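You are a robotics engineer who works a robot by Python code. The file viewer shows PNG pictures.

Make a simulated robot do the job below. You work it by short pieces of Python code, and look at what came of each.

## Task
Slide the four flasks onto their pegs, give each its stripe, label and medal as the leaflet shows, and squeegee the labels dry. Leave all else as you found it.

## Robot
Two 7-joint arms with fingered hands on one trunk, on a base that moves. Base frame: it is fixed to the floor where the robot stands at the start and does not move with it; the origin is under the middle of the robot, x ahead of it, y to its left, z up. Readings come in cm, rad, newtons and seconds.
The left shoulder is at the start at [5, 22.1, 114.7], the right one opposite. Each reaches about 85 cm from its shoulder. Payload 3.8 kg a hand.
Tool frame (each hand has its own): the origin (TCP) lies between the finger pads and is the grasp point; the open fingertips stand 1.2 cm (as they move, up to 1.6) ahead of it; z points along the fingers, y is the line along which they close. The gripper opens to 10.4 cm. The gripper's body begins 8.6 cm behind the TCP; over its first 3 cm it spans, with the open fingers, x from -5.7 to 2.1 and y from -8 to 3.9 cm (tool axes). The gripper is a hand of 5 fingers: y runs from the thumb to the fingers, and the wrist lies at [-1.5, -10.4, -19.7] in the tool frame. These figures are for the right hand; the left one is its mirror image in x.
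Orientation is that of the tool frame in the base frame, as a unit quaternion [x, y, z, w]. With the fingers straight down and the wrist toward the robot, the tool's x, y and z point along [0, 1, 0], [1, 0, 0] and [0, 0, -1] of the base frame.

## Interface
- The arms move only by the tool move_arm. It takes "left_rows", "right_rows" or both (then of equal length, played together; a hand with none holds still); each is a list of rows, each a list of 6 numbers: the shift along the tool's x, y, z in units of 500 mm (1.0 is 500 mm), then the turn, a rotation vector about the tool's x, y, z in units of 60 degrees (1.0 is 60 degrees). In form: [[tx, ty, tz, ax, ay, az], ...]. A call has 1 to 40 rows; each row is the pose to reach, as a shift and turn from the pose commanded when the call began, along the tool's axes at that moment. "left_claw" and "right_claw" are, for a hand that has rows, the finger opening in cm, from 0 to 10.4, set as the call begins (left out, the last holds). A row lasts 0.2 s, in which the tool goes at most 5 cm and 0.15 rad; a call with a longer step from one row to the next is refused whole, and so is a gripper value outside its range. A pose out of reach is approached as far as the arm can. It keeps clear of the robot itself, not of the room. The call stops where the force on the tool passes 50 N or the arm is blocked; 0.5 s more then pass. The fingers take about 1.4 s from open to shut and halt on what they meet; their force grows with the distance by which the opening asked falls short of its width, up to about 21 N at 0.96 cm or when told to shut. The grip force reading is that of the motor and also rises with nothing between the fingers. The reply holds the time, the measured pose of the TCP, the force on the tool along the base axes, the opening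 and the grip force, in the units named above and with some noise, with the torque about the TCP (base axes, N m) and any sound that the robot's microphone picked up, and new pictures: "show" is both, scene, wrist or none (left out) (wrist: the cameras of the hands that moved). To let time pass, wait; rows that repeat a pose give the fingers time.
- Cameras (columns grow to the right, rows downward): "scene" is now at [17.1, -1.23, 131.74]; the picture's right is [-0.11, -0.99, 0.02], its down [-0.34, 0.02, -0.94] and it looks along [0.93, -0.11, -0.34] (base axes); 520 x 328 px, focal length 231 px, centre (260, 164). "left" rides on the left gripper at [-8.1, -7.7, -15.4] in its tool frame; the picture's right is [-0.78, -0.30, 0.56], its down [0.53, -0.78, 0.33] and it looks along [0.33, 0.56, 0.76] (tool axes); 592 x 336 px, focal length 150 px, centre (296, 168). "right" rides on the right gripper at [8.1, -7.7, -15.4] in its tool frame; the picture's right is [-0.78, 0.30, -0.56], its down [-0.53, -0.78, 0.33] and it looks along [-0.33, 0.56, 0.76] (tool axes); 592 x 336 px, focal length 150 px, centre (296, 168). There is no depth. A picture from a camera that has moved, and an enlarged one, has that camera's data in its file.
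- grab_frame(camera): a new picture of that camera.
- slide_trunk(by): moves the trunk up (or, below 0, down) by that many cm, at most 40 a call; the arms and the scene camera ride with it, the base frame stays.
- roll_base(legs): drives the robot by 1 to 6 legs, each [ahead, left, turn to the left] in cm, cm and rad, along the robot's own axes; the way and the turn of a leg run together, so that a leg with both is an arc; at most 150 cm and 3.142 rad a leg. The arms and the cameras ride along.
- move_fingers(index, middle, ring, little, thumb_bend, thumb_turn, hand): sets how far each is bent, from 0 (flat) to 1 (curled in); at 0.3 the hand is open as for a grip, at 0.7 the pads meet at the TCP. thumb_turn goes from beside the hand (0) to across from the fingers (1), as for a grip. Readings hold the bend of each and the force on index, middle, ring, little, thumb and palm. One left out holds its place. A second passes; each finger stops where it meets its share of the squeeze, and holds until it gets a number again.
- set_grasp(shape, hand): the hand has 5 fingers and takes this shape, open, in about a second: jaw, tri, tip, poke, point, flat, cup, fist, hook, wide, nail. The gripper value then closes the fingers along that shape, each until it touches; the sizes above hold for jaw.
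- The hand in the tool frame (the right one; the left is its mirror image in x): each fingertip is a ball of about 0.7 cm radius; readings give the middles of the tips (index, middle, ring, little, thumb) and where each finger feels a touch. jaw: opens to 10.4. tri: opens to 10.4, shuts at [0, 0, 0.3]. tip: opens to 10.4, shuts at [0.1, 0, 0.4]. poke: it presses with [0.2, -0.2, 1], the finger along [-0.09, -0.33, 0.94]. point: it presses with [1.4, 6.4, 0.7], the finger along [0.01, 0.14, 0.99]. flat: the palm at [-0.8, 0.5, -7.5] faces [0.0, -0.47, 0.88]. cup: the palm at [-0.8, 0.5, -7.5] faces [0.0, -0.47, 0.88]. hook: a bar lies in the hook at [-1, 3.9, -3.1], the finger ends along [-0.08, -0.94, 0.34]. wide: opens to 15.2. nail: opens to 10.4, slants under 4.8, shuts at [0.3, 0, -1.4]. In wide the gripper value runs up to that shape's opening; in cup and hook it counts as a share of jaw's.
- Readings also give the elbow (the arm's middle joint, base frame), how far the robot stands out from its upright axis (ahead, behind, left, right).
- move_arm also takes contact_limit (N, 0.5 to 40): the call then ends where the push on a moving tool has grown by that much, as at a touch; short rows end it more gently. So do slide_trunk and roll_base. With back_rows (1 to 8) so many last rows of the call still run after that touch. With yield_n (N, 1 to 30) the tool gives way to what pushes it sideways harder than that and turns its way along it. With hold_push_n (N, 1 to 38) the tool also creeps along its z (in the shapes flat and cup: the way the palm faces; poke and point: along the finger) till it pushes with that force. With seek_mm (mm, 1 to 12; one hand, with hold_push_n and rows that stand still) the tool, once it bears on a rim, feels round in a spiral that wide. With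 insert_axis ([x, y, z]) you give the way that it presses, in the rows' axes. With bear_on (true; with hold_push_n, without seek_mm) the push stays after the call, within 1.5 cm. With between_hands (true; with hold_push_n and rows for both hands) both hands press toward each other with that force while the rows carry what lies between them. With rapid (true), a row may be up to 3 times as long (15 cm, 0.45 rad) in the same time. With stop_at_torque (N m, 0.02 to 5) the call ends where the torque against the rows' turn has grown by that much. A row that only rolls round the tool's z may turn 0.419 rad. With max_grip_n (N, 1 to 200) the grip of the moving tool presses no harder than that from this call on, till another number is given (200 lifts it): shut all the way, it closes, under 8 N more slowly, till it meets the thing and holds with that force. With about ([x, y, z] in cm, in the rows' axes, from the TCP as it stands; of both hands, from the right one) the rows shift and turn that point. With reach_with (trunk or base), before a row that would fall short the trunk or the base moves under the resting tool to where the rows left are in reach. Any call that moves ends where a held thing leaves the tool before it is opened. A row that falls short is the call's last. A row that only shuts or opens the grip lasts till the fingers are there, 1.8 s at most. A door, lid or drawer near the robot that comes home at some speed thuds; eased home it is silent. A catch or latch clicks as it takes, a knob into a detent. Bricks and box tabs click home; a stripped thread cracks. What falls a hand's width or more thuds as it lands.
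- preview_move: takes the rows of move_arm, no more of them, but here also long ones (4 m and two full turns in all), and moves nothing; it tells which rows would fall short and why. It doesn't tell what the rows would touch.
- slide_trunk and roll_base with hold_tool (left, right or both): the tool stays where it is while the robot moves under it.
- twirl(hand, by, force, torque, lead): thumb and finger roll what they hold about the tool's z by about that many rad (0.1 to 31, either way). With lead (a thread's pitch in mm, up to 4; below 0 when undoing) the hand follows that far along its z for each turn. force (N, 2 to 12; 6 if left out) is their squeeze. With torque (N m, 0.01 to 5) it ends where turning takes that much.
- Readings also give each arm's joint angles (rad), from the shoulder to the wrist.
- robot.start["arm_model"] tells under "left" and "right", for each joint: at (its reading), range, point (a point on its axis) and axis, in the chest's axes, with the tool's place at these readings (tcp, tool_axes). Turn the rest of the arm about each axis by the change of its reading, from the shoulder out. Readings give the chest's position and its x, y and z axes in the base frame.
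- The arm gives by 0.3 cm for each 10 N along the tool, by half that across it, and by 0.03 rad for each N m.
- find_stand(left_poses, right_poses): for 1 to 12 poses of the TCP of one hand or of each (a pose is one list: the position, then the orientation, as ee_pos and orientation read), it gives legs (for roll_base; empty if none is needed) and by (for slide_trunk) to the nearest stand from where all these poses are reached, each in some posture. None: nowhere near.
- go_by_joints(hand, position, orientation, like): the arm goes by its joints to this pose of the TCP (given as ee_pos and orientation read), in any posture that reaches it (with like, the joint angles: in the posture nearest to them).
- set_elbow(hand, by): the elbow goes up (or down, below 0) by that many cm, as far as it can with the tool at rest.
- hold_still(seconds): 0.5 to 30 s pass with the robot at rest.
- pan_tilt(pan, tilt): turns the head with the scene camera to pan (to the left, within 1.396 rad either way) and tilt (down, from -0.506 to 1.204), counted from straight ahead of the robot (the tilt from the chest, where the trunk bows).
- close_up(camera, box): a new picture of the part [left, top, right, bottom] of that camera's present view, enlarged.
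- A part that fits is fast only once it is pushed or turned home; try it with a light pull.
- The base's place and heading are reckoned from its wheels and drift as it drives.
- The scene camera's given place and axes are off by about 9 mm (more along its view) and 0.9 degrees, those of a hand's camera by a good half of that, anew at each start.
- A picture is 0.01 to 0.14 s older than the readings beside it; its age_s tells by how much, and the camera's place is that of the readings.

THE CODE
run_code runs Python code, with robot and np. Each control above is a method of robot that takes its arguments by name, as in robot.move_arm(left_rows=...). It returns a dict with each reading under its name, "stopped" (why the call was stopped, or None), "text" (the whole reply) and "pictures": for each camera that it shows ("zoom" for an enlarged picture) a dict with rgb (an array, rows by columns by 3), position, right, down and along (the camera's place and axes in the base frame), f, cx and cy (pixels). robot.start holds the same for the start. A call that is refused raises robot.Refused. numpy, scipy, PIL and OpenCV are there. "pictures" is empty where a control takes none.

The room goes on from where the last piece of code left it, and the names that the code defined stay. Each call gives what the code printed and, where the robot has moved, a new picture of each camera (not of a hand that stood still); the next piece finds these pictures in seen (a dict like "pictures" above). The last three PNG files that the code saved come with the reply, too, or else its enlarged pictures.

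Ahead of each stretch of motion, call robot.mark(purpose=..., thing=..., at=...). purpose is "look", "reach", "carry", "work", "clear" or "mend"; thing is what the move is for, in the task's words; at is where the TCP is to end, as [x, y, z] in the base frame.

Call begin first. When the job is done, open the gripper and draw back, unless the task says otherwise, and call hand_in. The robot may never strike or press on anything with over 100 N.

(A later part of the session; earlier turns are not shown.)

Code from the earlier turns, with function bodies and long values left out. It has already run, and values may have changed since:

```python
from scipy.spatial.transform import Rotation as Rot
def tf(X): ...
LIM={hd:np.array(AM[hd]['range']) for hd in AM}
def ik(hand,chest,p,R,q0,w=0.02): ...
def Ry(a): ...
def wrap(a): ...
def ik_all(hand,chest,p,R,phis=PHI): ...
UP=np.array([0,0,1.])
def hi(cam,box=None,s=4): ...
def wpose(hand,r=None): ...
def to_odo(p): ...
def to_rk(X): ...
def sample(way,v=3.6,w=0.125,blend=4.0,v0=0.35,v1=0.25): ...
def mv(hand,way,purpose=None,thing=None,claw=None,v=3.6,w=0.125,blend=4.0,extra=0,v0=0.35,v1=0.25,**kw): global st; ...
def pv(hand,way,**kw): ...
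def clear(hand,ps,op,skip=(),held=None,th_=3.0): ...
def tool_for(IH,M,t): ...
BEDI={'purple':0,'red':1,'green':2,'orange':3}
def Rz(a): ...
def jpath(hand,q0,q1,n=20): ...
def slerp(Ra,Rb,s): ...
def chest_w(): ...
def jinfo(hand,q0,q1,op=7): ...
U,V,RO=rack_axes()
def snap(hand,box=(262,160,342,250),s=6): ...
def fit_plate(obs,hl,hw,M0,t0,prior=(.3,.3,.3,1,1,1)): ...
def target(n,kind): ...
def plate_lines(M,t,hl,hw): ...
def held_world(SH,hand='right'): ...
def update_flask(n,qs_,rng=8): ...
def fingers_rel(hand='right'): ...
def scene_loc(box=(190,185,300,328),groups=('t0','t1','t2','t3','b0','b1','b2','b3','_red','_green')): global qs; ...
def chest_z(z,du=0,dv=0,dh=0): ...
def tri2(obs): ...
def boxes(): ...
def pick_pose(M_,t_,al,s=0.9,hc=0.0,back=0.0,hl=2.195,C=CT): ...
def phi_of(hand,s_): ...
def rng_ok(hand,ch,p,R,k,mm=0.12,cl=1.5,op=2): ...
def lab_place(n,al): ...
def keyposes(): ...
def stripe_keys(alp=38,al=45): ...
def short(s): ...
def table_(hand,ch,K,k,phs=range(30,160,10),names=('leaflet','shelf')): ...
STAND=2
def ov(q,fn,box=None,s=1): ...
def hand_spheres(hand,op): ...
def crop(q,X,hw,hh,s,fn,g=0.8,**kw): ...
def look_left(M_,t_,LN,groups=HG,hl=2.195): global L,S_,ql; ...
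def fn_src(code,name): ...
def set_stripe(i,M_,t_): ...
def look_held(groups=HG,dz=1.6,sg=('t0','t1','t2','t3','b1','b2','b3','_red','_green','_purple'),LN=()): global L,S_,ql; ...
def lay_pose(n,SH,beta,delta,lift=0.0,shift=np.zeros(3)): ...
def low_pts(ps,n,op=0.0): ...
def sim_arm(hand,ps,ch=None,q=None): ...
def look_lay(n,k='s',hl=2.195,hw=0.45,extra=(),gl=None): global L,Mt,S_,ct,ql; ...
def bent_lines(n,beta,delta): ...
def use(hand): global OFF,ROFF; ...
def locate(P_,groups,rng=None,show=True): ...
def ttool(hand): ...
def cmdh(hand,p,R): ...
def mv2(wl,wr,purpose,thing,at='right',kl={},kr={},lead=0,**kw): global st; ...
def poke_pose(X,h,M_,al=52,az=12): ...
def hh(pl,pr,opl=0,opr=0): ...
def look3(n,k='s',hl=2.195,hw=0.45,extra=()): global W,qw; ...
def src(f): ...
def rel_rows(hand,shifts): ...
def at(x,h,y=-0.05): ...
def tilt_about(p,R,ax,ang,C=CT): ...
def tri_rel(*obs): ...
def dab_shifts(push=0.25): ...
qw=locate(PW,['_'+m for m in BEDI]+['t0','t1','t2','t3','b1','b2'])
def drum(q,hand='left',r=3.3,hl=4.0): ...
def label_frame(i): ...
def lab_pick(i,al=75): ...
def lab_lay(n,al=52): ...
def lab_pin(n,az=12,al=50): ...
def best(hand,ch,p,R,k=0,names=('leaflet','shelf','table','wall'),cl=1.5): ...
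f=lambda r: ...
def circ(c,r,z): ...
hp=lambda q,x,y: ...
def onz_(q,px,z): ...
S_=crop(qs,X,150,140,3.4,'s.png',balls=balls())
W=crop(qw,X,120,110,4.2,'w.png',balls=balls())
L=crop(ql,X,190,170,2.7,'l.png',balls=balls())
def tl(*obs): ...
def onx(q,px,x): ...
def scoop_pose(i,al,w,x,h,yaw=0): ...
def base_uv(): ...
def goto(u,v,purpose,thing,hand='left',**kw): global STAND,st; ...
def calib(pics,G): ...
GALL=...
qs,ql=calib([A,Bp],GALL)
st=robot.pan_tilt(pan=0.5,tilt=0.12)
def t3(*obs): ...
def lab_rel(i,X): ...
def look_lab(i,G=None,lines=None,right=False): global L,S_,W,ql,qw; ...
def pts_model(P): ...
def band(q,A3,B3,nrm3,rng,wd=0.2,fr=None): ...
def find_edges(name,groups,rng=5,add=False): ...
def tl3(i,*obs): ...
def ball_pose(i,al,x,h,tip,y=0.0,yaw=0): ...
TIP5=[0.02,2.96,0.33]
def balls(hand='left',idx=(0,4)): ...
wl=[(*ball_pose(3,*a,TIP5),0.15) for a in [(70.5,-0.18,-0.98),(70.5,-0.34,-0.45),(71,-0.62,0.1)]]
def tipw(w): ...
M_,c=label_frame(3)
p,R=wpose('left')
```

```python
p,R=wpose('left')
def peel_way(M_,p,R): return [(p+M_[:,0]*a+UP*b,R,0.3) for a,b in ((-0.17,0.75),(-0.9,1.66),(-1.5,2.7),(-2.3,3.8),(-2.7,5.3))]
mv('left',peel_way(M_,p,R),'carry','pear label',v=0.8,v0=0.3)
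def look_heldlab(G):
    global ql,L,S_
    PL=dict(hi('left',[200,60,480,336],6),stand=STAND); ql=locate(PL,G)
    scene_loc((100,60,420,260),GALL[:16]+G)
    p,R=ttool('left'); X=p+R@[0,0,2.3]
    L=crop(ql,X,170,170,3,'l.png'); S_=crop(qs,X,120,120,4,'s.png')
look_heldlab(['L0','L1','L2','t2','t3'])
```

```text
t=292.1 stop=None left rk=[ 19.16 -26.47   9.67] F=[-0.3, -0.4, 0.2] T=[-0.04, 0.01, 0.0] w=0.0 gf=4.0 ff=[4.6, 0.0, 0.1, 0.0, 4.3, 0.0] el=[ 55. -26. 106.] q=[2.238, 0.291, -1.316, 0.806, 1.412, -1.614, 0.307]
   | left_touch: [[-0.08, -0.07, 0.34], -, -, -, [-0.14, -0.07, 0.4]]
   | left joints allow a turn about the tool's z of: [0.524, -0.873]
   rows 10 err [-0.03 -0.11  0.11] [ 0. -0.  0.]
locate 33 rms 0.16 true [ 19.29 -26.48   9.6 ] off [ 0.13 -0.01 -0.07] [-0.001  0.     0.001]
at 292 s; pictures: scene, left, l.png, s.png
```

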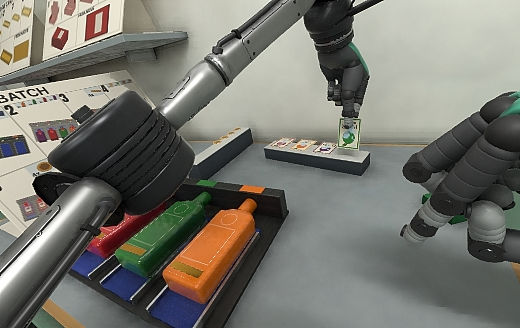

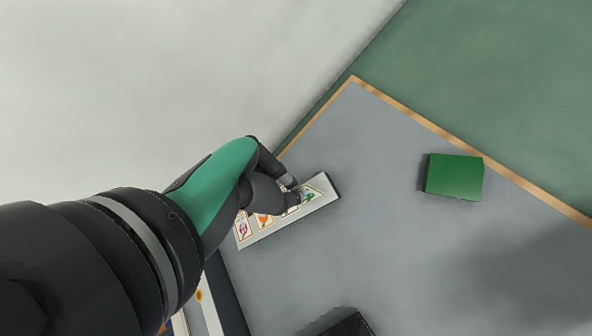

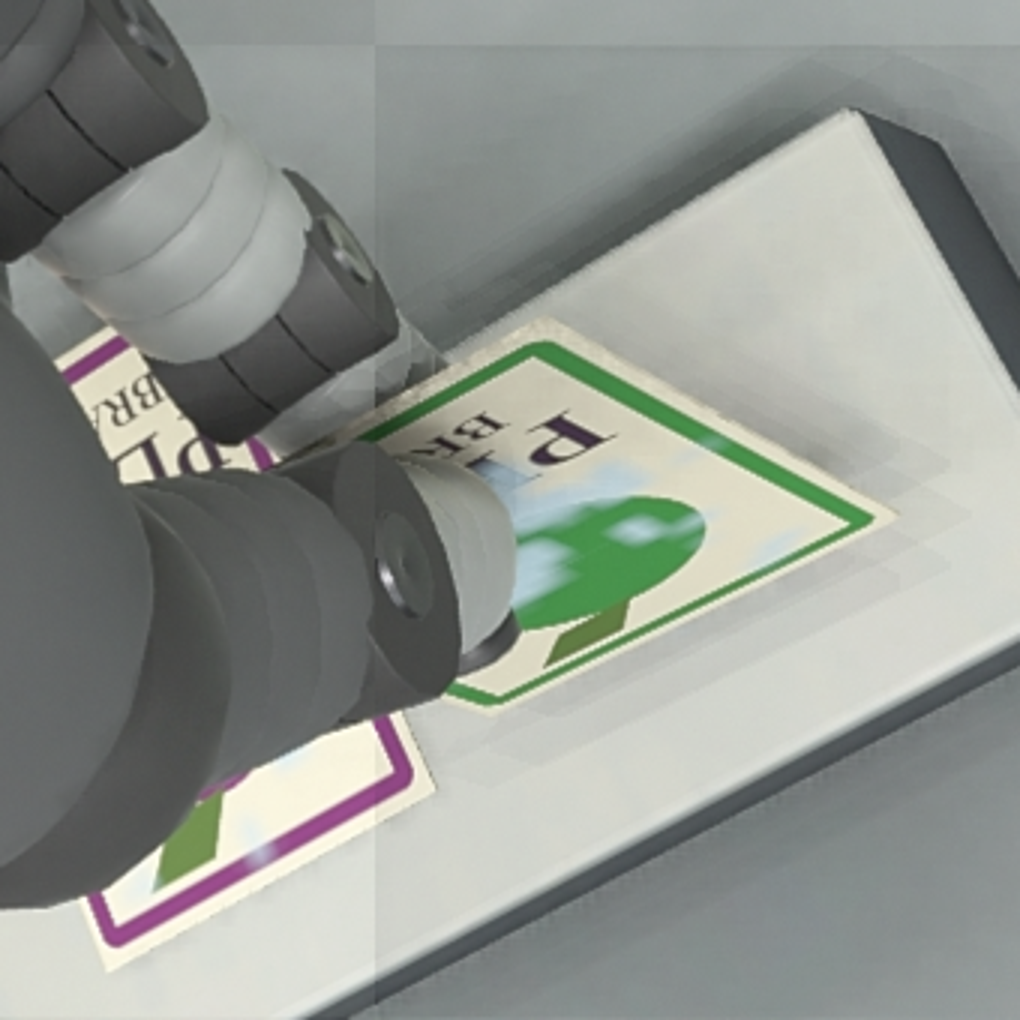

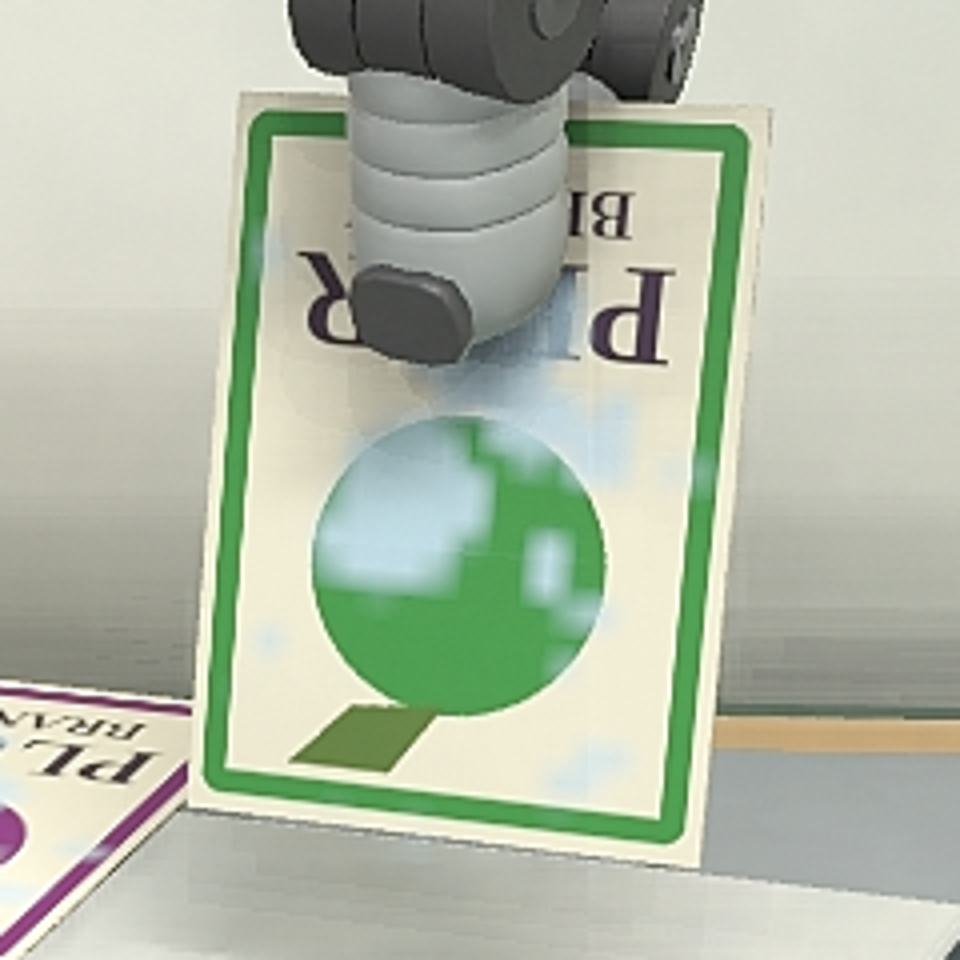

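```python
HL,HW,PLN=2.885,2.085,1.923
p,R=ttool('left'); M0=np.stack([-R[:,2],np.cross(R[:,1],-R[:,2]),R[:,1]],1); print((M0.T@label_frame(3)[0]).round(1))
obs=[(qs,'BL',S_(773,108)),(qs,'FL',S_(240,92)),(qs,'BR',S_(701,869)),(qs,'FR',S_(188,806)),(ql,'BL',L(548,316)),(ql,'BR',L(905,516)),(ql,'FR',L(492,714))]
M,t=fit_plate(obs,HL,HW,M0,p+R@[0,0,2.3],prior=(.5,.5,.5,1,1,1)); LH=(R.T@M,R.T@(t-p)); LH0=LH
print(np.degrees(Rot.from_matrix(M0.T@M).as_rotvec()).round(1),LH[1].round(2),'index on sheet',(M.T@(p+R@np.array(st['left_fingertips'][0])-t)).round(2))
def lab_target(n): Mt_,c=target(n,'l'); return np.stack([-Mt_[:,1],Mt_[:,0],Mt_[:,2]],1),c
def llay(n,LH,beta,delta,lift=0.0,shift=np.zeros(3)):
    M_,c=lab_target(n); x=M_[:,0]; dr=lambda a:x*np.cos(np.radians(a))+UP*np.sin(np.radians(a))
    h1=c-x*HL+UP*(0.04+lift)+shift+PLN*(dr(beta-3*delta)+dr(beta-2*delta))
    return tool_for(LH,M_@Ry(np.radians(beta)),h1-PLN/2*dr(beta))
def lbent(n,beta,delta):
    M_,c=lab_target(n); x=M_[:,0]; dr=lambda a:x*np.cos(np.radians(a))+UP*np.sin(np.radians(a)); P=[c-x*HL+UP*0.04]
    for a in (beta-3*delta,beta-2*delta,beta): P.append(P[-1]+PLN*dr(a))
    return [[q+M_[:,1]*HW for q in P]+[q-M_[:,1]*HW for q in P[::-1]]+[P[0]+M_[:,1]*HW]]
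M_,c=lab_target('green')
for be,dl in ((44,12),(44,13),(40,11),(40,12)):
    pp,RR=llay('green',LH,be,dl); print(be,dl,'alpha',np.degrees(np.arcsin(-RR[2,2])).round(1),'ball',((pp+RR@np.array(st['left_fingertips'][0])-c)@M_).round(2))
def chest_to(u,v):
    u0,v0=base_uv(); ch=chest_w(); return ch[0]+U*(u-u0)+V*(v-v0),ch[1]
def turn_way(A,Bq,n=6,sgn=-1,lift=None):
    """from pose A to pose B, turning about the vertical in the sense sgn"""
    az=lambda R:np.arctan2(R[1,0],R[0,0]); d=wrap(az(Bq[1])-az(A[1])); d=d if d*sgn>0 or abs(d)<0.5 else d+sgn*2*np.pi
    RB=Rz(-d)@Bq[1]; out=[]
    for s in np.linspace(0,1,n+1)[1:]:
        out.append((A[0]+(Bq[0]-A[0])*s+UP*(lift(s) if lift else 0),Rz(d*s)@slerp(A[1],RB,s),1.5))
    return out
for u0,v0 in ((5,-51),(3,-49),(5,-47)):
    ch=chest_to(u0,v0); A=(p+ch[0]-chest_w()[0],R); H=llay('green',LH,42,0,lift=0.6)
    way=turn_way(A,(H[0]+UP*1.5,H[1]),lift=lambda s:3*np.sin(np.pi*s))+[H,llay('green',LH,42,12)]
    ps=sample([A]+way,v=3,w=0.145); print(u0,v0,len(ps)); qq=sim_arm('left',ps,ch); print('pin',f(best('right',ch,*lab_pin('green'))),'lay',f(best('left',ch,*ps[-1])))
clear('left',ps,0,held=[(0,0,4.5,2.2)],th_=3)
```

```text
[[ 0.2 -0.  -1. ]
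 [ 0.   1.  -0. ]
 [ 1.  -0.   0.2]]
plate rms 0.54 sd [0.2 0.2 0.1] [0.01 0.01 0.01]
[-3.4 -2.1 -0.2] [-0.   -0.32  2.19] index on sheet [1.84 0.25 0.64]
44 12 alpha 46.0 ball [ 1.9   0.25 -1.12]
44 13 alpha 46.0 ball [ 1.94  0.25 -0.95]
40 11 alpha 42.0 ball [ 1.94  0.25 -0.95]
40 12 alpha 42.0 ball [ 1.97  0.25 -0.78]
5 -51 24
end q [ 2.25  1.29 -1.33  2.03  1.81 -1.86 -2.33] min margins [0.6  0.69 1.15 0.49 1.03 0.   0.67] err 0.0
arm clearance {}
pin  0.48@110 lay  0.25@ 80
3 -49 24
end q [ 2.22  1.2  -1.32  1.97  1.78 -1.85 -2.29] min margins [0.62 0.69 1.16 0.54 1.06 0.   0.69] err 0.0
arm clearance {}
pin  0.52@105 lay  0.29@ 85
5 -47 24
end q [ 2.21  1.2  -1.28  2.05  1.81 -1.86 -2.2 ] min margins [0.63 0.69 1.18 0.46 1.02 0.   0.79] err 0.0
arm clearance {}
pin  0.61@105 lay  0.26@ 85
clearance {'rackwall': (0.2, 4, [0.0, 0.0, 4.5]), 'orangeneck': (2.0, 5, [0.0, 0.0, 4.5]), 'orange': (2.6, 9, [0.0, 0.0, 4.5]), 'green': (-3.8, 23, [0.0, 0.0, 4.5]), 'greenneck': (2.5, 16, [0.0, 0.0, 4.5]), 'beds': (-1.3, 23, [0.0, 0.0, 4.5]), 'table': (0.5, 23, [0.0, 0.0, 4.5])}
at 292 s; pictures: none, as the robot has not moved
```

```python
def turn_way(A,Bq,n=8,sgn=-1,lift=None,al=lambda s:s,ps_=lambda s:s):
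    az=lambda R:np.arctan2(R[1,0],R[0,0]); d=wrap(az(Bq[1])-az(A[1])); d=d if d*sgn>0 or abs(d)<0.5 else d+sgn*2*np.pi
    RB=Rz(-d)@Bq[1]; out=[]
    for s in np.linspace(0,1,n+1)[1:]:
        out.append((A[0]+(Bq[0]-A[0])*ps_(s)+UP*(lift(s) if lift else 0),Rz(d*s)@slerp(A[1],RB,float(np.clip(al(s),0,1))),1.5))
    return out
for u0,v0 in ((4,-49),):
  ch=chest_to(u0,v0); A=(p+ch[0]-chest_w()[0],R); H=llay('green',LH,41,0,lift=0.6)
  for nm,al in (('lin',lambda s:s),('fast',lambda s:s/0.6),('mid',lambda s:(s-0.15)/0.45),('vfast',lambda s:s/0.4)):
    way=turn_way(A,(H[0]+UP*0.8,H[1]),lift=lambda s:2.2*np.sin(np.pi*s**0.6),al=al)+[H]
    ps=sample([A]+way,v=3,w=0.145); print(nm,len(ps)); qq=sim_arm('left',ps,ch); print(qq[:,5].round(2)[::2])
    print([round(float(to_rk(a+b@(LH[1]-LH[0][:,0]*HL))[2]),1) for a,b in ps][::2],[round(float(to_rk(a)[0])) for a,b in ps][::2])
```

```text
lin 23
end q [ 2.2   1.17 -1.23  1.94  1.79 -1.91 -2.29] min margins [0.69 0.69 1.23 0.57 1.07 0.   0.72] err 0.0
arm clearance {}
[-1.63 -1.7  -1.79 -1.88 -1.95 -2.01 -2.01 -2.01 -2.   -1.98 -1.95 -1.91]
[5.1, 6.3, 6.9, 7.1, 7.1, 7.0, 6.8, 6.6, 6.4, 6.1, 5.9, 5.0] [7, 5, 3, 1, 0, -2, -4, -6, -8, -9, -11, -12]
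fast 23
end q [ 2.21  1.17 -1.24  1.94  1.79 -1.91 -2.29] min margins [0.66 0.59 1.16 0.49 1.07 0.   0.72] err 0.0
arm clearance {}
[-1.64 -1.73 -1.84 -1.93 -2.   -2.01 -2.01 -1.99 -1.97 -1.95 -1.93 -1.91]
[5.1, 6.4, 7.0, 7.4, 7.6, 7.7, 7.6, 7.3, 6.9, 6.4, 6.0, 5.0] [7, 5, 3, 1, 0, -2, -4, -6, -7, -9, -11, -12]
mid 23
end q [ 2.2   1.17 -1.23  1.94  1.79 -1.91 -2.29] min margins [0.67 0.71 1.17 0.57 1.07 0.   0.72] err 0.0
arm clearance {}
[-1.62 -1.65 -1.77 -1.88 -1.98 -2.01 -2.01 -1.99 -1.97 -1.95 -1.93 -1.91]
[5.1, 6.3, 6.8, 7.1, 7.4, 7.5, 7.6, 7.3, 6.9, 6.4, 6.0, 5.0] [7, 5, 3, 1, 0, -2, -4, -6, -7, -9, -11, -12]
vfast 24
end q [ 2.49  1.19 -1.56  1.94  1.86 -1.81 -2.31] min margins [0.46 0.38 0.8  0.16 1.   0.07 0.69] err 0.0
arm clearance {}
[-1.64 -1.75 -1.84 -1.91 -1.94 -1.91 -1.88 -1.86 -1.84 -1.83 -1.82 -1.83]
[5.1, 6.3, 7.2, 7.7, 8.1, 8.1, 7.9, 7.5, 7.1, 6.6, 6.1, 5.8] [7, 5, 4, 2, 0, -1, -3, -5, -7, -8, -10, -11]
at 292 s; pictures: none, as the robot has not moved
```

```python
def sim_quiet(hand,ps,ch,q):
    Q=[];E=0
    for a,b in ps: q,e=ik(hand,ch,a,b,q); Q.append(q); E=max(E,e)
    Q=np.array(Q); m=np.minimum(Q-LIM[hand][:,0],LIM[hand][:,1]-Q).min(0); return Q,m,E
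z_now=st['chest position'][2]
for z,du,dv in ((112,0,0),(118,0,0),(124,0,0),(112,-6,4),(118,-4,4)):
    ch=chest_z(z,du,dv); H=llay('green',LH,42,0,lift=0.6); A=(p+U*du+V*dv+UP*(z-z_now),R)
    q=np.array(st['left_joint angles'])
    for zz_ in np.linspace(z_now,z,6): q,e=ik('left',chest_z(zz_,du,dv),p+U*du+V*dv+UP*(zz_-z_now),R,q)
    way=turn_way(A,(H[0]+UP*1.5,H[1]),al=lambda s:s)+[H,llay('green',LH,42,12)]
    ps=sample([A]+way,v=3,w=0.145); Q,m,E=sim_quiet('left',ps,ch,q)
    print(z,du,dv,'ride e',round(e,2),len(ps),'margins',m.round(2),'E',round(E,2),'end',Q[-1].round(2),'pin',f(best('right',ch,*lab_pin('green'))),'lay',f(best('left',ch,*ps[-1])))
```

```text
112 0 0 ride e 1.32 24 margins [0.89 0.4  1.08 0.14 1.11 0.2  0.57] E 1.04 end [ 1.8   1.7  -1.49  2.37  1.6  -1.52 -2.43] pin  0.41@ 85 lay  0.14@ 80
118 0 0 ride e 2.46 24 margins [0.98 0.4  0.99 0.16 1.15 0.26 0.57] E 2.15 end [ 1.6   1.64 -1.58  2.31  1.45 -1.36 -2.43] pin  0.37@ 80 lay  0.20@ 75
124 0 0 ride e 3.38 24 margins [1.04 0.4  0.88 0.16 1.17 0.33 0.58] E 3.04 end [ 1.45  1.55 -1.68  2.22  1.32 -1.2  -2.4 ] pin  0.30@ 70 lay  0.30@ 95
112 -6 4 ride e 1.32 24 margins [0.89 0.4  1.07 0.16 1.12 0.22 0.67] E 1.14 end [ 1.8   1.41 -1.5   2.2   1.56 -1.52 -2.32] pin  0.49@ 90 lay  0.31@ 80
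118 -4 4 ride e 2.46 24 margins [0.98 0.4  0.97 0.16 1.14 0.28 0.68] E 2.22 end [ 1.63  1.42 -1.6   2.21  1.43 -1.38 -2.31] pin  0.46@ 80 lay  0.30@ 80
at 292 s; pictures: none, as the robot has not moved
```

```python
def lean(way,deg,pw=0.8):
    n=len(way); return [(a,Rot.from_rotvec(-V*np.radians(deg)*np.sin(np.pi*((i+1)/n)**pw)).as_matrix()@b,*r) for i,(a,b,*r) in enumerate(way)]
for u0,v0,dg in ((4,-49,10),(4,-49,16),(2,-48,14)):
    ch=chest_to(u0,v0); A=(p+ch[0]-chest_w()[0],R); H=llay('green',LH,42,0,lift=0.6)
    way=lean(turn_way(A,(H[0]+UP*0.8,H[1]),lift=lambda s:2.2*np.sin(np.pi*s**0.6),al=lambda s:s/0.8),dg,1.0)+[H,llay('green',LH,42,12)]
    ps=sample([A]+way,v=3,w=0.145); Q,m,E=sim_quiet('left',ps,ch,np.array(st['left_joint angles']))
    print(u0,v0,dg,len(ps),m.round(2),round(E,2),Q[:,5].round(2)[::2],Q[-1].round(2),'pin',f(best('right',ch,*lab_pin('green'))))
    print([round(float(to_rk(a+b@(LH[1]-LH[0][:,0]*HL))[2]),1) for a,b in ps][::2])
ch=chest_to(4,-49); Mt,ct=target('green','l')
table_('right',ch,{'hov':poke_pose(ct+Mt[:,1]*2-Mt[:,0]*5,3,Mt,al=50),'pin':lab_pin('green'),'mid':poke_pose(ct,0,Mt,al=50),'near':poke_pose(ct-Mt[:,1]*2,0,Mt,al=50)},0,range(70,150,10),names=('table','orange'))
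print(hh(llay('green',LH,42,12),lab_pin('green')),hh(llay('green',LH,42,0),lab_pin('green')))
```

```text
4 -49 10 24 [0.72 0.7  1.26 0.51 1.09 0.05 0.72] 0.0 [-1.62 -1.67 -1.73 -1.79 -1.85 -1.89 -1.93 -1.94 -1.95 -1.94 -1.96 -1.92] [ 2.1   1.21 -1.17  2.01  1.77 -1.9  -2.27] pin  0.53@105
[5.1, 6.3, 6.8, 7.1, 7.3, 7.4, 7.4, 7.3, 7.1, 6.6, 6.0, 3.6]
4 -49 16 24 [0.73 0.71 1.26 0.51 1.08 0.06 0.72] 0.0 [-1.62 -1.64 -1.68 -1.73 -1.77 -1.82 -1.85 -1.88 -1.89 -1.9  -1.94 -1.91] [ 2.13  1.21 -1.2   2.01  1.77 -1.89 -2.27] pin  0.53@105
[5.1, 6.2, 6.8, 7.1, 7.3, 7.5, 7.6, 7.6, 7.3, 6.8, 6.0, 3.6]
2 -48 14 24 [0.72 0.7  1.26 0.58 1.11 0.07 0.71] 0.0 [-1.62 -1.65 -1.69 -1.74 -1.79 -1.83 -1.87 -1.89 -1.89 -1.91 -1.93 -1.9 ] [ 2.12  1.14 -1.21  1.94  1.74 -1.88 -2.27] pin  0.54@105
[5.1, 6.2, 6.8, 7.1, 7.3, 7.5, 7.5, 7.5, 7.3, 6.7, 6.0, 3.6]
               70          80          90         100         110         120         130         140
hov    0.56j2  -5  0.62j2  -2  0.66j2   1  0.69j2   5  0.69j2   8  0.26j5  11 -0.07j5  12  0.42j1  12
pin    0.42j2  -6  0.47j2  -3  0.51j2  -0  0.53j2   3  0.53j2   6  0.38j5   8 -0.07j5   8  0.45j2   8
mid    0.43j2  -7  0.49j2  -4  0.53j2  -1  0.55j2   3  0.56j2   6  0.55j2   8 -0.13j5   8  0.47j2   8
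near   0.44j2  -7  0.50j2  -4  0.54j2  -1  0.57j2   2  0.58j2   6  0.57j2   8  0.45j5   8  0.40j7   8
(1.67, [-0.1, -0.7, 0.3], [0.2, 1.4, -1.2]) (0.82, [-0.1, -0.7, 0.3], [0.5, 2.4, -3.5])
at 292 s; pictures: none, as the robot has not moved
```

```python
goto(4,-49,'carry','pear label')
A_=hi('scene',[40,60,460,300],4); qs,=calib([A_],GALL[:16]+['L0','L1','L2'])
p,R=wpose('left'); A=(p,R); H=cmdh('left',*llay('green',LH,42,0,lift=0.6))
way=lean(turn_way(A,(H[0]+UP*0.8,H[1]),lift=lambda s:2.2*np.sin(np.pi*s**0.6),al=lambda s:s/0.8),16,1.0)+[H]
ps=pv('left',way,v=3,w=0.14); Q,m,E=sim_quiet('left',ps,chest_w(),np.array(st['left_joint angles'])); print(m.round(2),E); print(min(hh(a,wpose('right'))[0] for a in ps))
```

```text
None 294.0 [20.41, -43.84, 0.329] [-12.32   5.31   0.  ]
K4_0_e (156, 0.54)
{'st4.x': -0.292, 'st4.y': -0.02, 'st4.a': 0.009, 'st4.z': 0.08, 'st4.rx': -0.0, 'st4.ry': -0.001} base [  4.27 -48.66]
24 rows: every row is in reach
[0.73 0.71 1.26 0.59 1.08 0.05 0.72] 4.240270948790313e-06
12.17
at 294 s; pictures: scene, right, left, 3496_zoom.png, 3497_zoom.png, 3498_zoom.png
```

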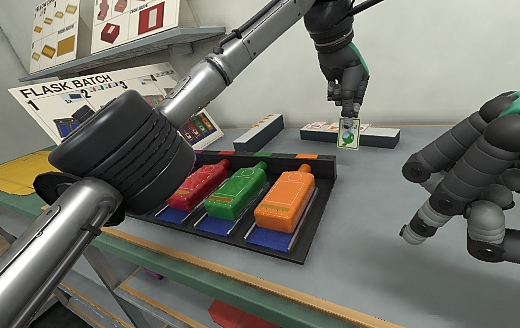

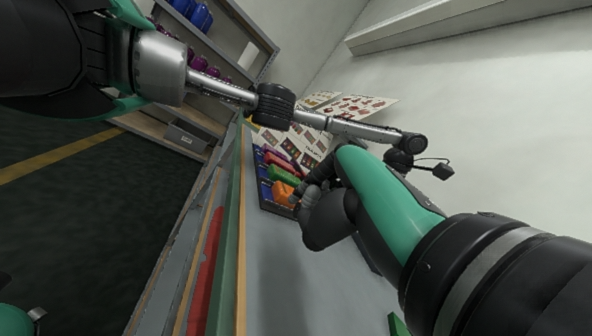

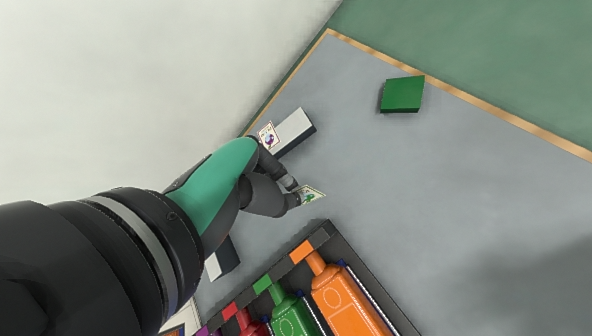

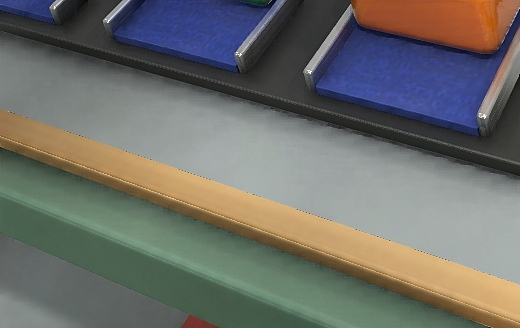

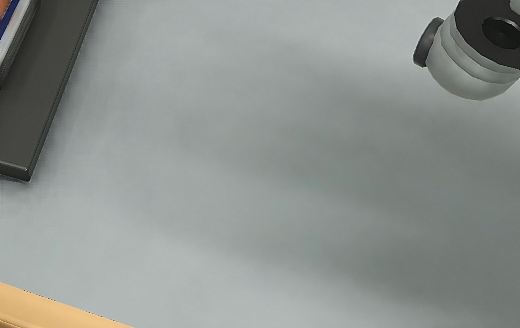

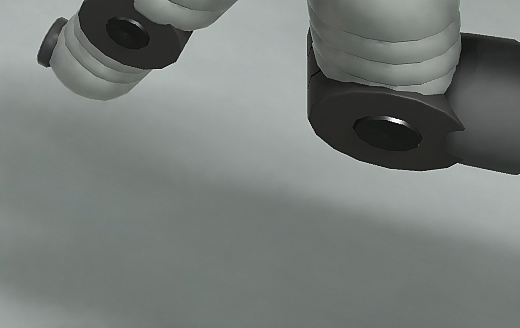

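```python
mv('left',way,'carry','pear label',v=3,w=0.14)
def look_l(n,lines=(),right=False,s=1.0):
    global ql,L,S_,Mt,ct,ML,qw,W
    G=['_'+m for m in BEDI]+['t0','t1','t2','t3']
    PL=dict(hi('left',[200,60,520,336],6),stand=STAND); ql=locate(PL,G)
    scene_loc((120,120,380,280),G+['b0','b1','b2','b3'])
    Mt,ct=target(n,'l'); ML=lab_target(n)[0]; LN=[plate_lines(ML,ct,HL,HW)]+list(lines() if callable(lines) else lines)
    L=crop(ql,ct+UP*0.7,210,200,2.4,'l.png',lines=LN); S_=crop(qs,ct+UP*1.0,170,130,3.1,'s.png',lines=LN)
    if right:
        PW=snap('right',(120,60,400,290),6); qw=locate(PW,G+['b1','b2']); W=crop(qw,ct+UP*0.7,220,190,2.4,'w.png',lines=LN)
        p,R=ttool('right'); print('right tip (left,far,down)',((p+R@np.array(st['right_fingertips'][0])-ct)@Mt).round(2))
look_l('green',lambda:[plate_lines(*held_world(LH,'left'),HL,HW)])
```

```text
t=299.2 stop=None left rk=[-11.66  -4.86   8.51] F=[-0.6, 0.6, -0.2] T=[0.0, 0.02, 0.02] w=0.0 gf=3.8 ff=[5.1, 0.0, 0.0, 0.0, 5.1, 0.0] el=[ 30.  -1. 102.] q=[2.211, 1.148, -1.246, 1.922, 1.792, -1.922, -2.274]
   | left_touch: [[-0.04, -0.2, 0.37], -, -, -, [-0.1, -0.33, 0.34]]
   | left joints allow a turn about the tool's z of: [1.047, -2.269]
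   rows 24 err [-0.   -0.22  0.23] [ 0.002 -0.001  0.006]
locate 158 rms 0.4 true [-11.68  -4.77   8.16] off [-0.02  0.09 -0.35] [ 0.001  0.    -0.001]
at 299 s; pictures: scene, left, l.png, s.png
```

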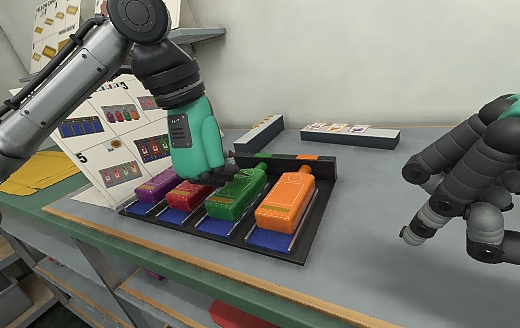

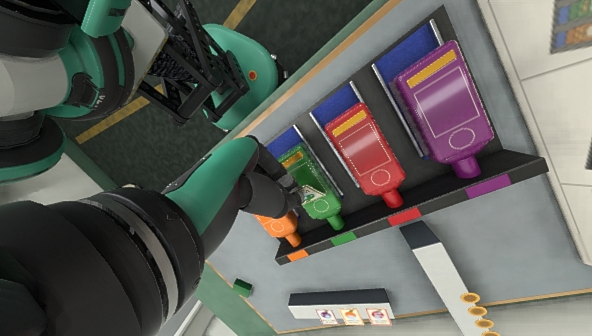

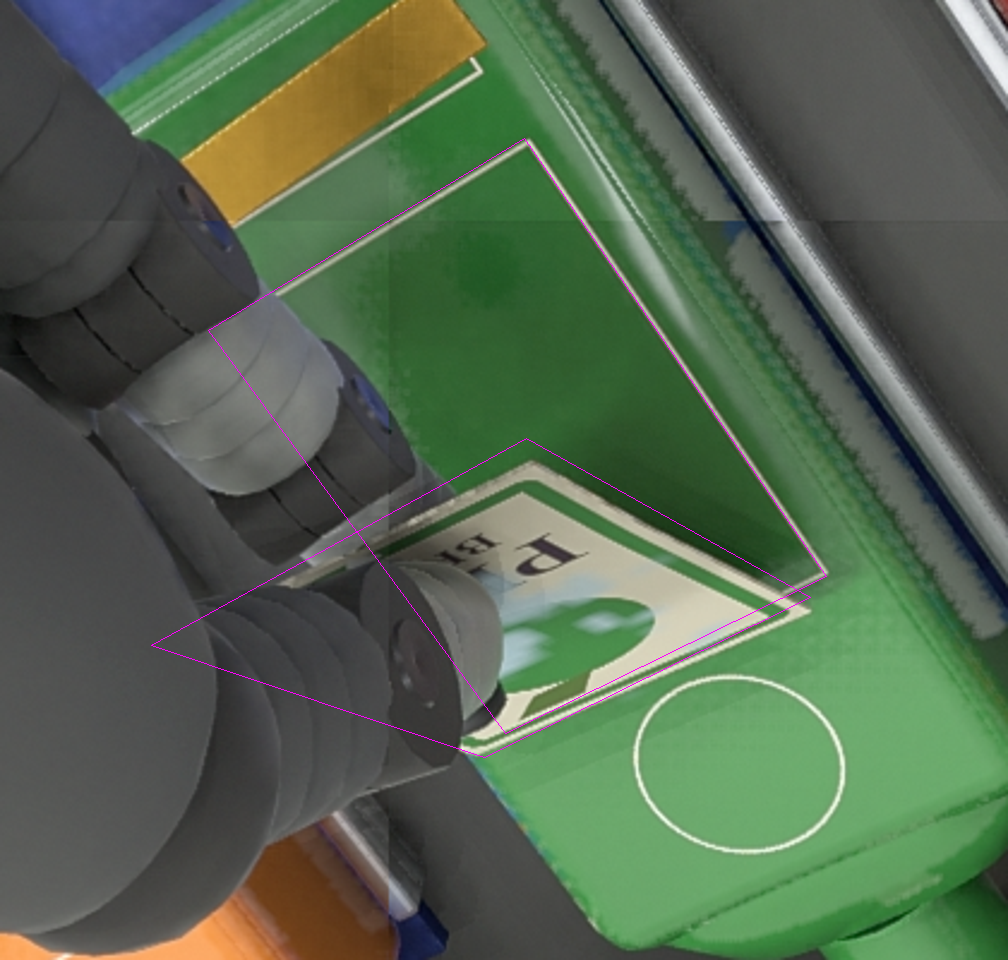

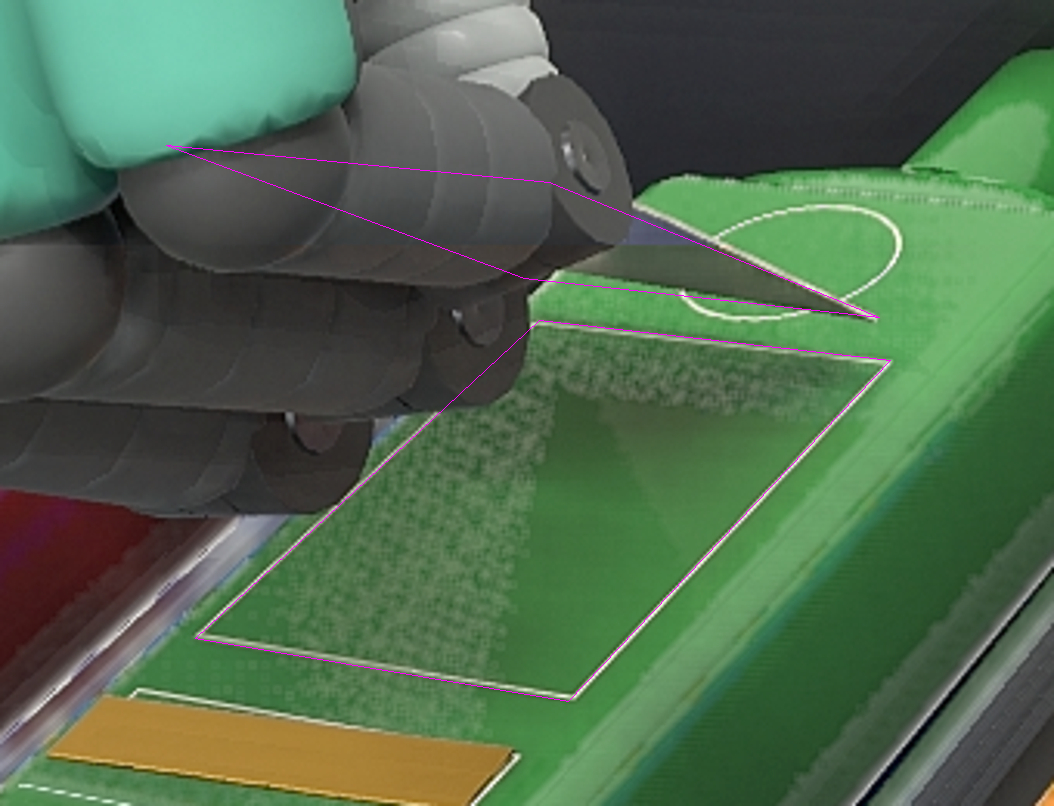

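```python
update_flask('green',[ql,qs]); ML,ct=lab_target('green'); Mt=target('green','l')[0]
p,R=ttool('left'); M0,t0=held_world(LH,'left')
obs=[(ql,'BL',L(533,461)),(ql,'BR',L(811,609)),(ql,'FR',L(482,755)),(ql,'L',L(300,577)),(qs,'FR',S_(878,318)),(qs,'F',S_(636,203)),(qs,'R',S_(565,270))]
M,t=fit_plate(obs,HL,HW,M0,t0,prior=(.5,.5,.5,1,1,1)); LH=(R.T@M,R.T@(t-p)); print(np.degrees(Rot.from_matrix(M0.T@M).as_rotvec()).round(1),LH[1].round(2))
print([((x-ct)@ML).round(2) for x in plate_lines(M,t,HL,HW)[:4]],st['left_fingertips'])
for be,dl in ((42,11.5),(42,12.5),(45,13),(45,14)):
    pp,RR=llay('green',LH,be,dl); S=hand_spheres('left',0); X=pp+S[:,:3]@RR.T; hgt=(X-ct)@UP-S[:,3]; j=np.argsort(hgt)[:4]
    print(be,dl,'alpha',np.degrees(np.arcsin(-RR[2,2])).round(1),'ball',((pp+RR@np.array(st['left_fingertips'][0])-ct)@ML).round(2),[(S[k,:3].round(1).tolist(),round(hgt[k],2)) for k in j],f(best('left',chest_w(),pp,RR)))
```

```text
green 61 rms 0.27 [-9.992 -4.667 -0.014] -> [-9.988 -4.664 -0.014]
plate rms 0.59 sd [0.2 0.1 0.1] [0.01 0.01 0.01]
[-1.8  1.1  0.2] [ 0.01 -0.44  2.13]
[array([ 1.45,  1.96, -4.66]), array([ 1.53, -2.2 , -4.56]), array([-2.69, -2.19, -0.62]), array([-2.77,  1.98, -0.73])] [[-0.14, 0.16, 0.34], [0.92, -0.38, -5.47], [2.55, -0.48, -6.19], [3.72, -0.74, -6.8], [-0.09, -0.76, 0.35]]
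42 11.5 alpha 42.9 ball [ 1.85  0.1  -1.05] [([-0.1, 0.7, 0.4], np.float64(-0.12)), ([-0.2, 1.7, -1.2], np.float64(0.05)), ([1.0, 3.1, -3.0], np.float64(0.16)), ([2.7, 3.1, -3.6], np.float64(0.68))]  0.26@ 85
42 12.5 alpha 42.9 ball [ 1.88  0.1  -0.89] [([-0.1, 0.7, 0.4], np.float64(-0.28)), ([-0.2, 1.7, -1.2], np.float64(-0.11)), ([1.0, 3.1, -3.0], np.float64(-0.01)), ([2.7, 3.1, -3.6], np.float64(0.52))]  0.26@ 85
45 13 alpha 45.9 ball [ 1.85  0.1  -1.05] [([-0.1, 0.7, 0.4], np.float64(-0.1)), ([-0.2, 1.7, -1.2], np.float64(0.17)), ([1.0, 3.1, -3.0], np.float64(0.39)), ([-0.1, -0.7, 0.3], np.float64(0.87))]  0.28@ 85
45 14 alpha 45.9 ball [ 1.88  0.1  -0.89] [([-0.1, 0.7, 0.4], np.float64(-0.26)), ([-0.2, 1.7, -1.2], np.float64(0.0)), ([1.0, 3.1, -3.0], np.float64(0.22)), ([-0.1, -0.7, 0.3], np.float64(0.7))]  0.28@ 85
at 299 s; pictures: none, as the robot has not moved
```

```python
BE,DL=46,13.3; s_=-ML[:,0]*0.04
wl=[(*cmdh('left',*llay('green',LH,BE,d,shift=s_)),0.15) for d in (0,3,6,9,11.5,DL)]
ps=pv('left',wl,v=0.6); qq=sim_arm('left',ps)
mv('left',wl,'carry','pear label',v=0.6)
look_l('green',lambda:lbent('green',BE,DL)); p,R=ttool('left'); print(((p-llay('green',LH,BE,DL)[0])@ML).round(2)); fingers_rel('left')
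ph,Rh=poke_pose(ct+Mt[:,1]*1.9-Mt[:,0]*0.8,2.0,Mt,al=50); q0=np.array(st['right_joint angles']); print(q0)
for phi in (105,115,125,135,145):
    Q,mg,el=ik_all('right',chest_w(),ph,Rh,np.radians([phi]))
    for k in (0,1):
        if mg[0,k]>0.1: print(phi,k,Q[0,k].round(2),mg[0,k].round(2),tf(el[0]).round(),jinfo('right',q0,Q[0,k],0),min(hh((p,R),x)[0] for x in jpath('right',q0,Q[0,k],12)))
```

```text
7 rows: every row is in reach
end q [ 2.18  1.18 -1.26  1.94  1.82 -1.9  -2.25] min margins [0.76 1.39 1.3  0.57 1.04 0.07 0.73] err 0.0
arm clearance {}
t=301.1 stop=None left rk=[-12.4   -4.82   5.98] F=[0.1, 0.5, -0.4] T=[0.0, -0.01, -0.01] w=0.0 gf=3.5 ff=[5.2, 0.0, 0.0, 0.1, 4.9, 0.0] el=[ 29.  -0. 101.] q=[2.164, 1.182, -1.25, 1.95, 1.819, -1.899, -2.257]
   | left_touch: [[-0.1, -0.24, 0.3], -, -, -, [-0.12, -0.24, 0.31]]
   | left joints allow a turn about the tool's z of: [1.047, -2.269]
   rows 7 err [-0.06 -0.07 -0.18] [-0.002 -0.002 -0.006]
locate 155 rms 0.41 true [-12.46  -4.75   5.76] off [-0.06  0.07 -0.23] [ 0.     0.    -0.003]
[ 0.05 -0.1   0.05]
index [-0.  -1.9 -1. ]
middle [-0.95 -5.41 -5.71]
ring [-2.56 -5.74 -6.42]
little [-3.69 -5.9  -7.12]
thumb [ 0.03 -1.22 -1.66]
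touch [-0.01 -1.63 -1.34]
touch [ 0.01 -1.62 -1.33]
[ 2.955  1.    -2.231  2.325  0.159  0.264  1.888]
105 0 [ 2.06  0.16 -1.52  1.42  1.92 -0.32 -0.25] 0.56 [ 44. -73. 100.] (np.float64(7.8), np.float64(0.0), 1.3) 1.96
105 1 [ 2.06  0.16 -1.52  1.42 -1.23  0.32  2.89] 0.11 [ 44. -73. 100.] (np.float64(3.2), np.float64(0.0), 1.3) 1.95
115 0 [ 2.19  0.15 -1.66  1.42  2.24 -0.23 -0.44] 0.55 [ 44. -73. 104.] (np.float64(8.0), np.float64(0.0), 1.3) 1.96
115 1 [ 2.19  0.15 -1.66  1.42 -0.9   0.23  2.7 ] 0.3 [ 44. -73. 104.] (np.float64(4.2), np.float64(0.0), 1.3) 1.96
125 1 [ 2.31  0.13 -1.81  1.42 -0.32  0.16  2.25] 0.54 [ 43. -72. 107.] (np.float64(4.8), np.float64(0.0), 1.3) 1.96
135 0 [ 2.42  0.1  -1.95  1.42 -2.68 -0.17 -1.54] 0.18 [ 42. -71. 109.] (np.float64(14.7), np.float64(0.0), 1.4) 1.97
135 1 [ 2.42  0.1  -1.95  1.42  0.46  0.17  1.6 ] 0.5 [ 42. -71. 109.] (np.float64(4.9), np.float64(0.0), 1.4) 1.96
145 0 [ 2.53  0.05 -2.08  1.42 -2.16 -0.25 -1.94] 0.44 [ 40. -70. 112.] (np.float64(15.2), np.float64(0.0), 1.4) 1.97
145 1 [ 2.53  0.05 -2.08  1.42  0.98  0.25  1.21] 0.44 [ 40. -70. 112.] (np.float64(4.8), np.float64(0.0), 1.4) 1.96
at 301 s; pictures: scene, left, l.png, s.png
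```

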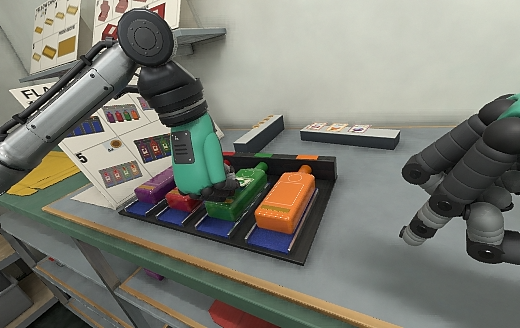

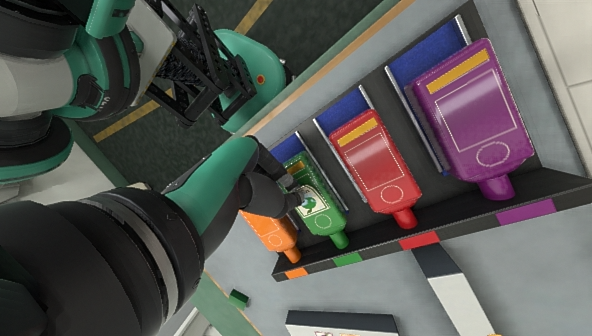

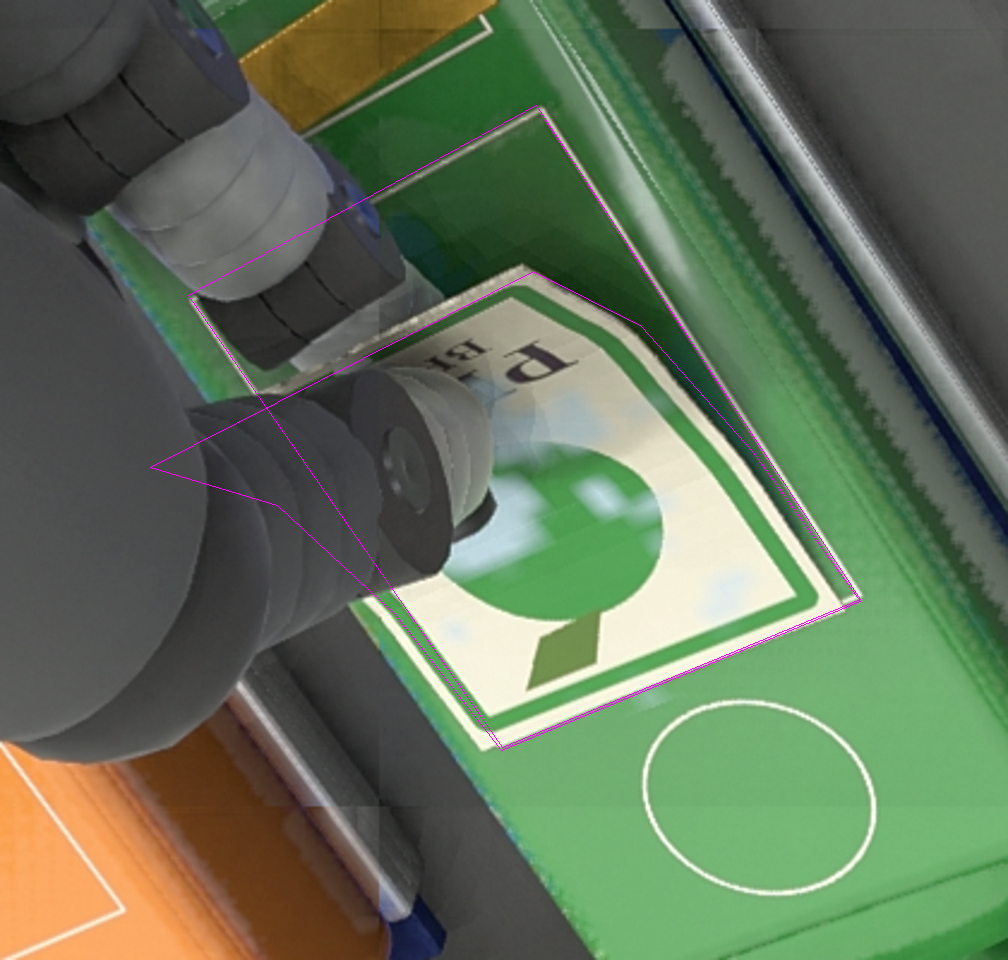

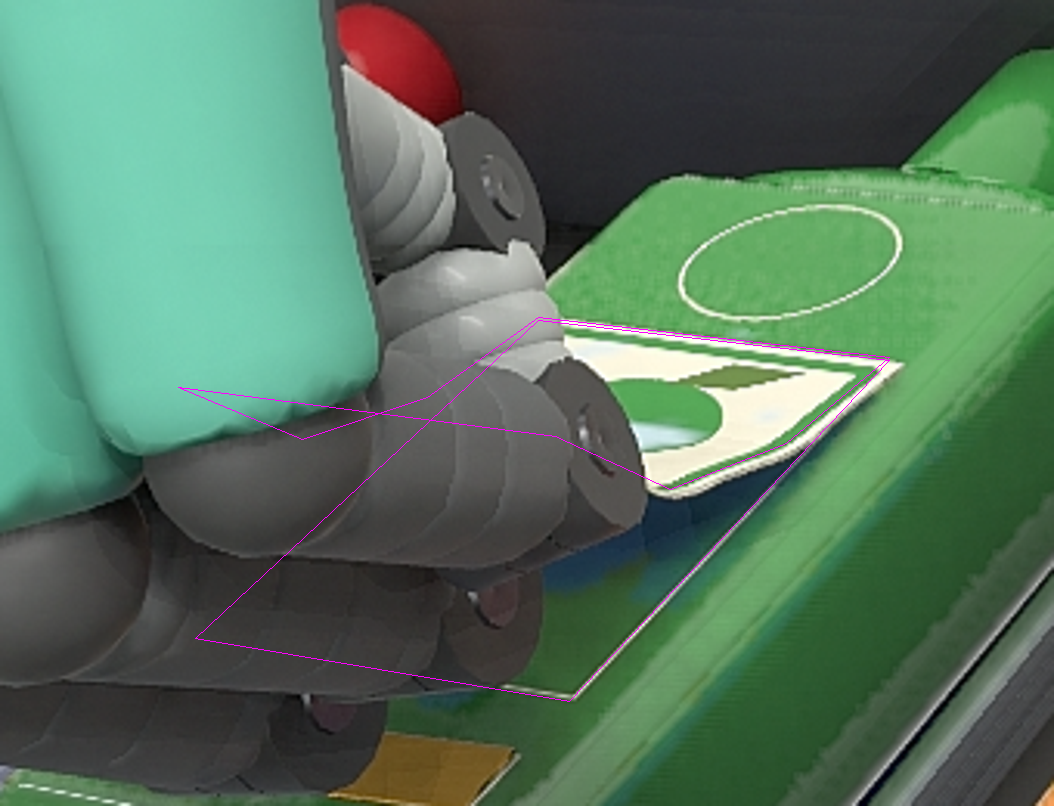

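```python
def onl(q,m,x,h=0.04): return ((onz_(q,m(*x),ct[2]+h)-ct)@ML).round(2)
print('free',onl(ql,L,(845,611)),onl(ql,L,(484,751)),onl(qs,S_,(904,365)))
X=held_world(LH,'left'); print('held',[((x-ct)@ML).round(2) for x in plate_lines(*X,HL,HW)[:2]], onl(ql,L,(524,264),2.05))
for al,az in ((50,12),(60,12),(68,12),(60,0),(60,-12),(50,-12),(60,25)):
    ph,Rh=poke_pose(ct+Mt[:,1]*1.9,0,Mt,al=al,az=az); s=f'{al} {az} hh {hh((p,R),(ph,Rh))[0]} '
    for phi in (100,110,120,135):
        Q,mg,el=ik_all('right',chest_w(),ph,Rh,np.radians([phi])); k=int(np.argmin(np.abs(Q[0,:2,4]-q0[4])+np.abs(Q[0,:2,6]-q0[6]))); s+=f'| {phi} k{k} {Q[0,k,4:].round(1)} m{mg[0,k]:.2f} z{el[0,2]:.0f} '
    print(s)
```

```text
free [-2.91  1.9  -0.04] [-2.82 -2.26 -0.04] [-2.78 -2.31 -0.04]
held [array([ 2.22,  1.99, -2.21]), array([ 2.25, -2.18, -2.22])] [ 2.21  1.96 -2.05]
50 12 hh 1.53 | 100 k1 [-1.4  0.3  2.9] m0.07 z98 | 110 k1 [-1.1  0.2  2.8] m0.20 z101 | 120 k1 [-0.6  0.2  2.5] m0.52 z104 | 135 k1 [0.6 0.2 1.4] m0.47 z108 
60 12 hh 1.33 | 100 k1 [-1.4  0.6  3. ] m0.02 z100 | 110 k1 [-1.2  0.5  2.9] m0.08 z102 | 120 k1 [-1.   0.4  2.8] m0.19 z105 | 135 k1 [-0.4  0.3  2.5] m0.42 z109 
68 12 hh 1.14 | 100 k1 [-1.4  0.8  3. ] m0.03 z101 | 110 k1 [-1.2  0.7  2.9] m0.07 z103 | 120 k1 [-1.   0.6  2.9] m0.13 z106 | 135 k1 [-0.6  0.5  2.7] m0.32 z109 
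60 0 hh 1.6 | 100 k1 [-0.9  0.7  2.4] m0.39 z100 | 110 k1 [-0.7  0.6  2.3] m0.39 z102 | 120 k1 [-0.4  0.6  2.2] m0.38 z105 | 135 k1 [0.  0.6 2. ] m0.35 z108 
60 -12 hh 1.57 | 100 k1 [-0.6  1.   2.1] m0.24 z100 | 110 k1 [-0.4  1.   2. ] m0.24 z102 | 120 k1 [-0.2  0.9  1.9] m0.23 z103 | 135 k1 [0.1 0.9 1.8] m0.20 z105 
50 -12 hh 1.64 | 100 k1 [-0.4  0.9  1.9] m0.32 z99 | 110 k1 [-0.2  0.9  1.8] m0.32 z101 | 120 k1 [0.1 0.9 1.7] m0.31 z102 | 135 k1 [0.4 0.9 1.6] m0.27 z105 
60 25 hh 0.82 | 100 k0 [ 1.2 -0.6  0.5] m0.46 z99 | 110 k0 [ 1.3 -0.5  0.5] m0.48 z102 | 120 k0 [ 1.3 -0.4  0.6] m0.47 z105 | 135 k0 [ 1.5 -0.3  0.7] m0.44 z110
at 301 s; pictures: none, as the robot has not moved
```

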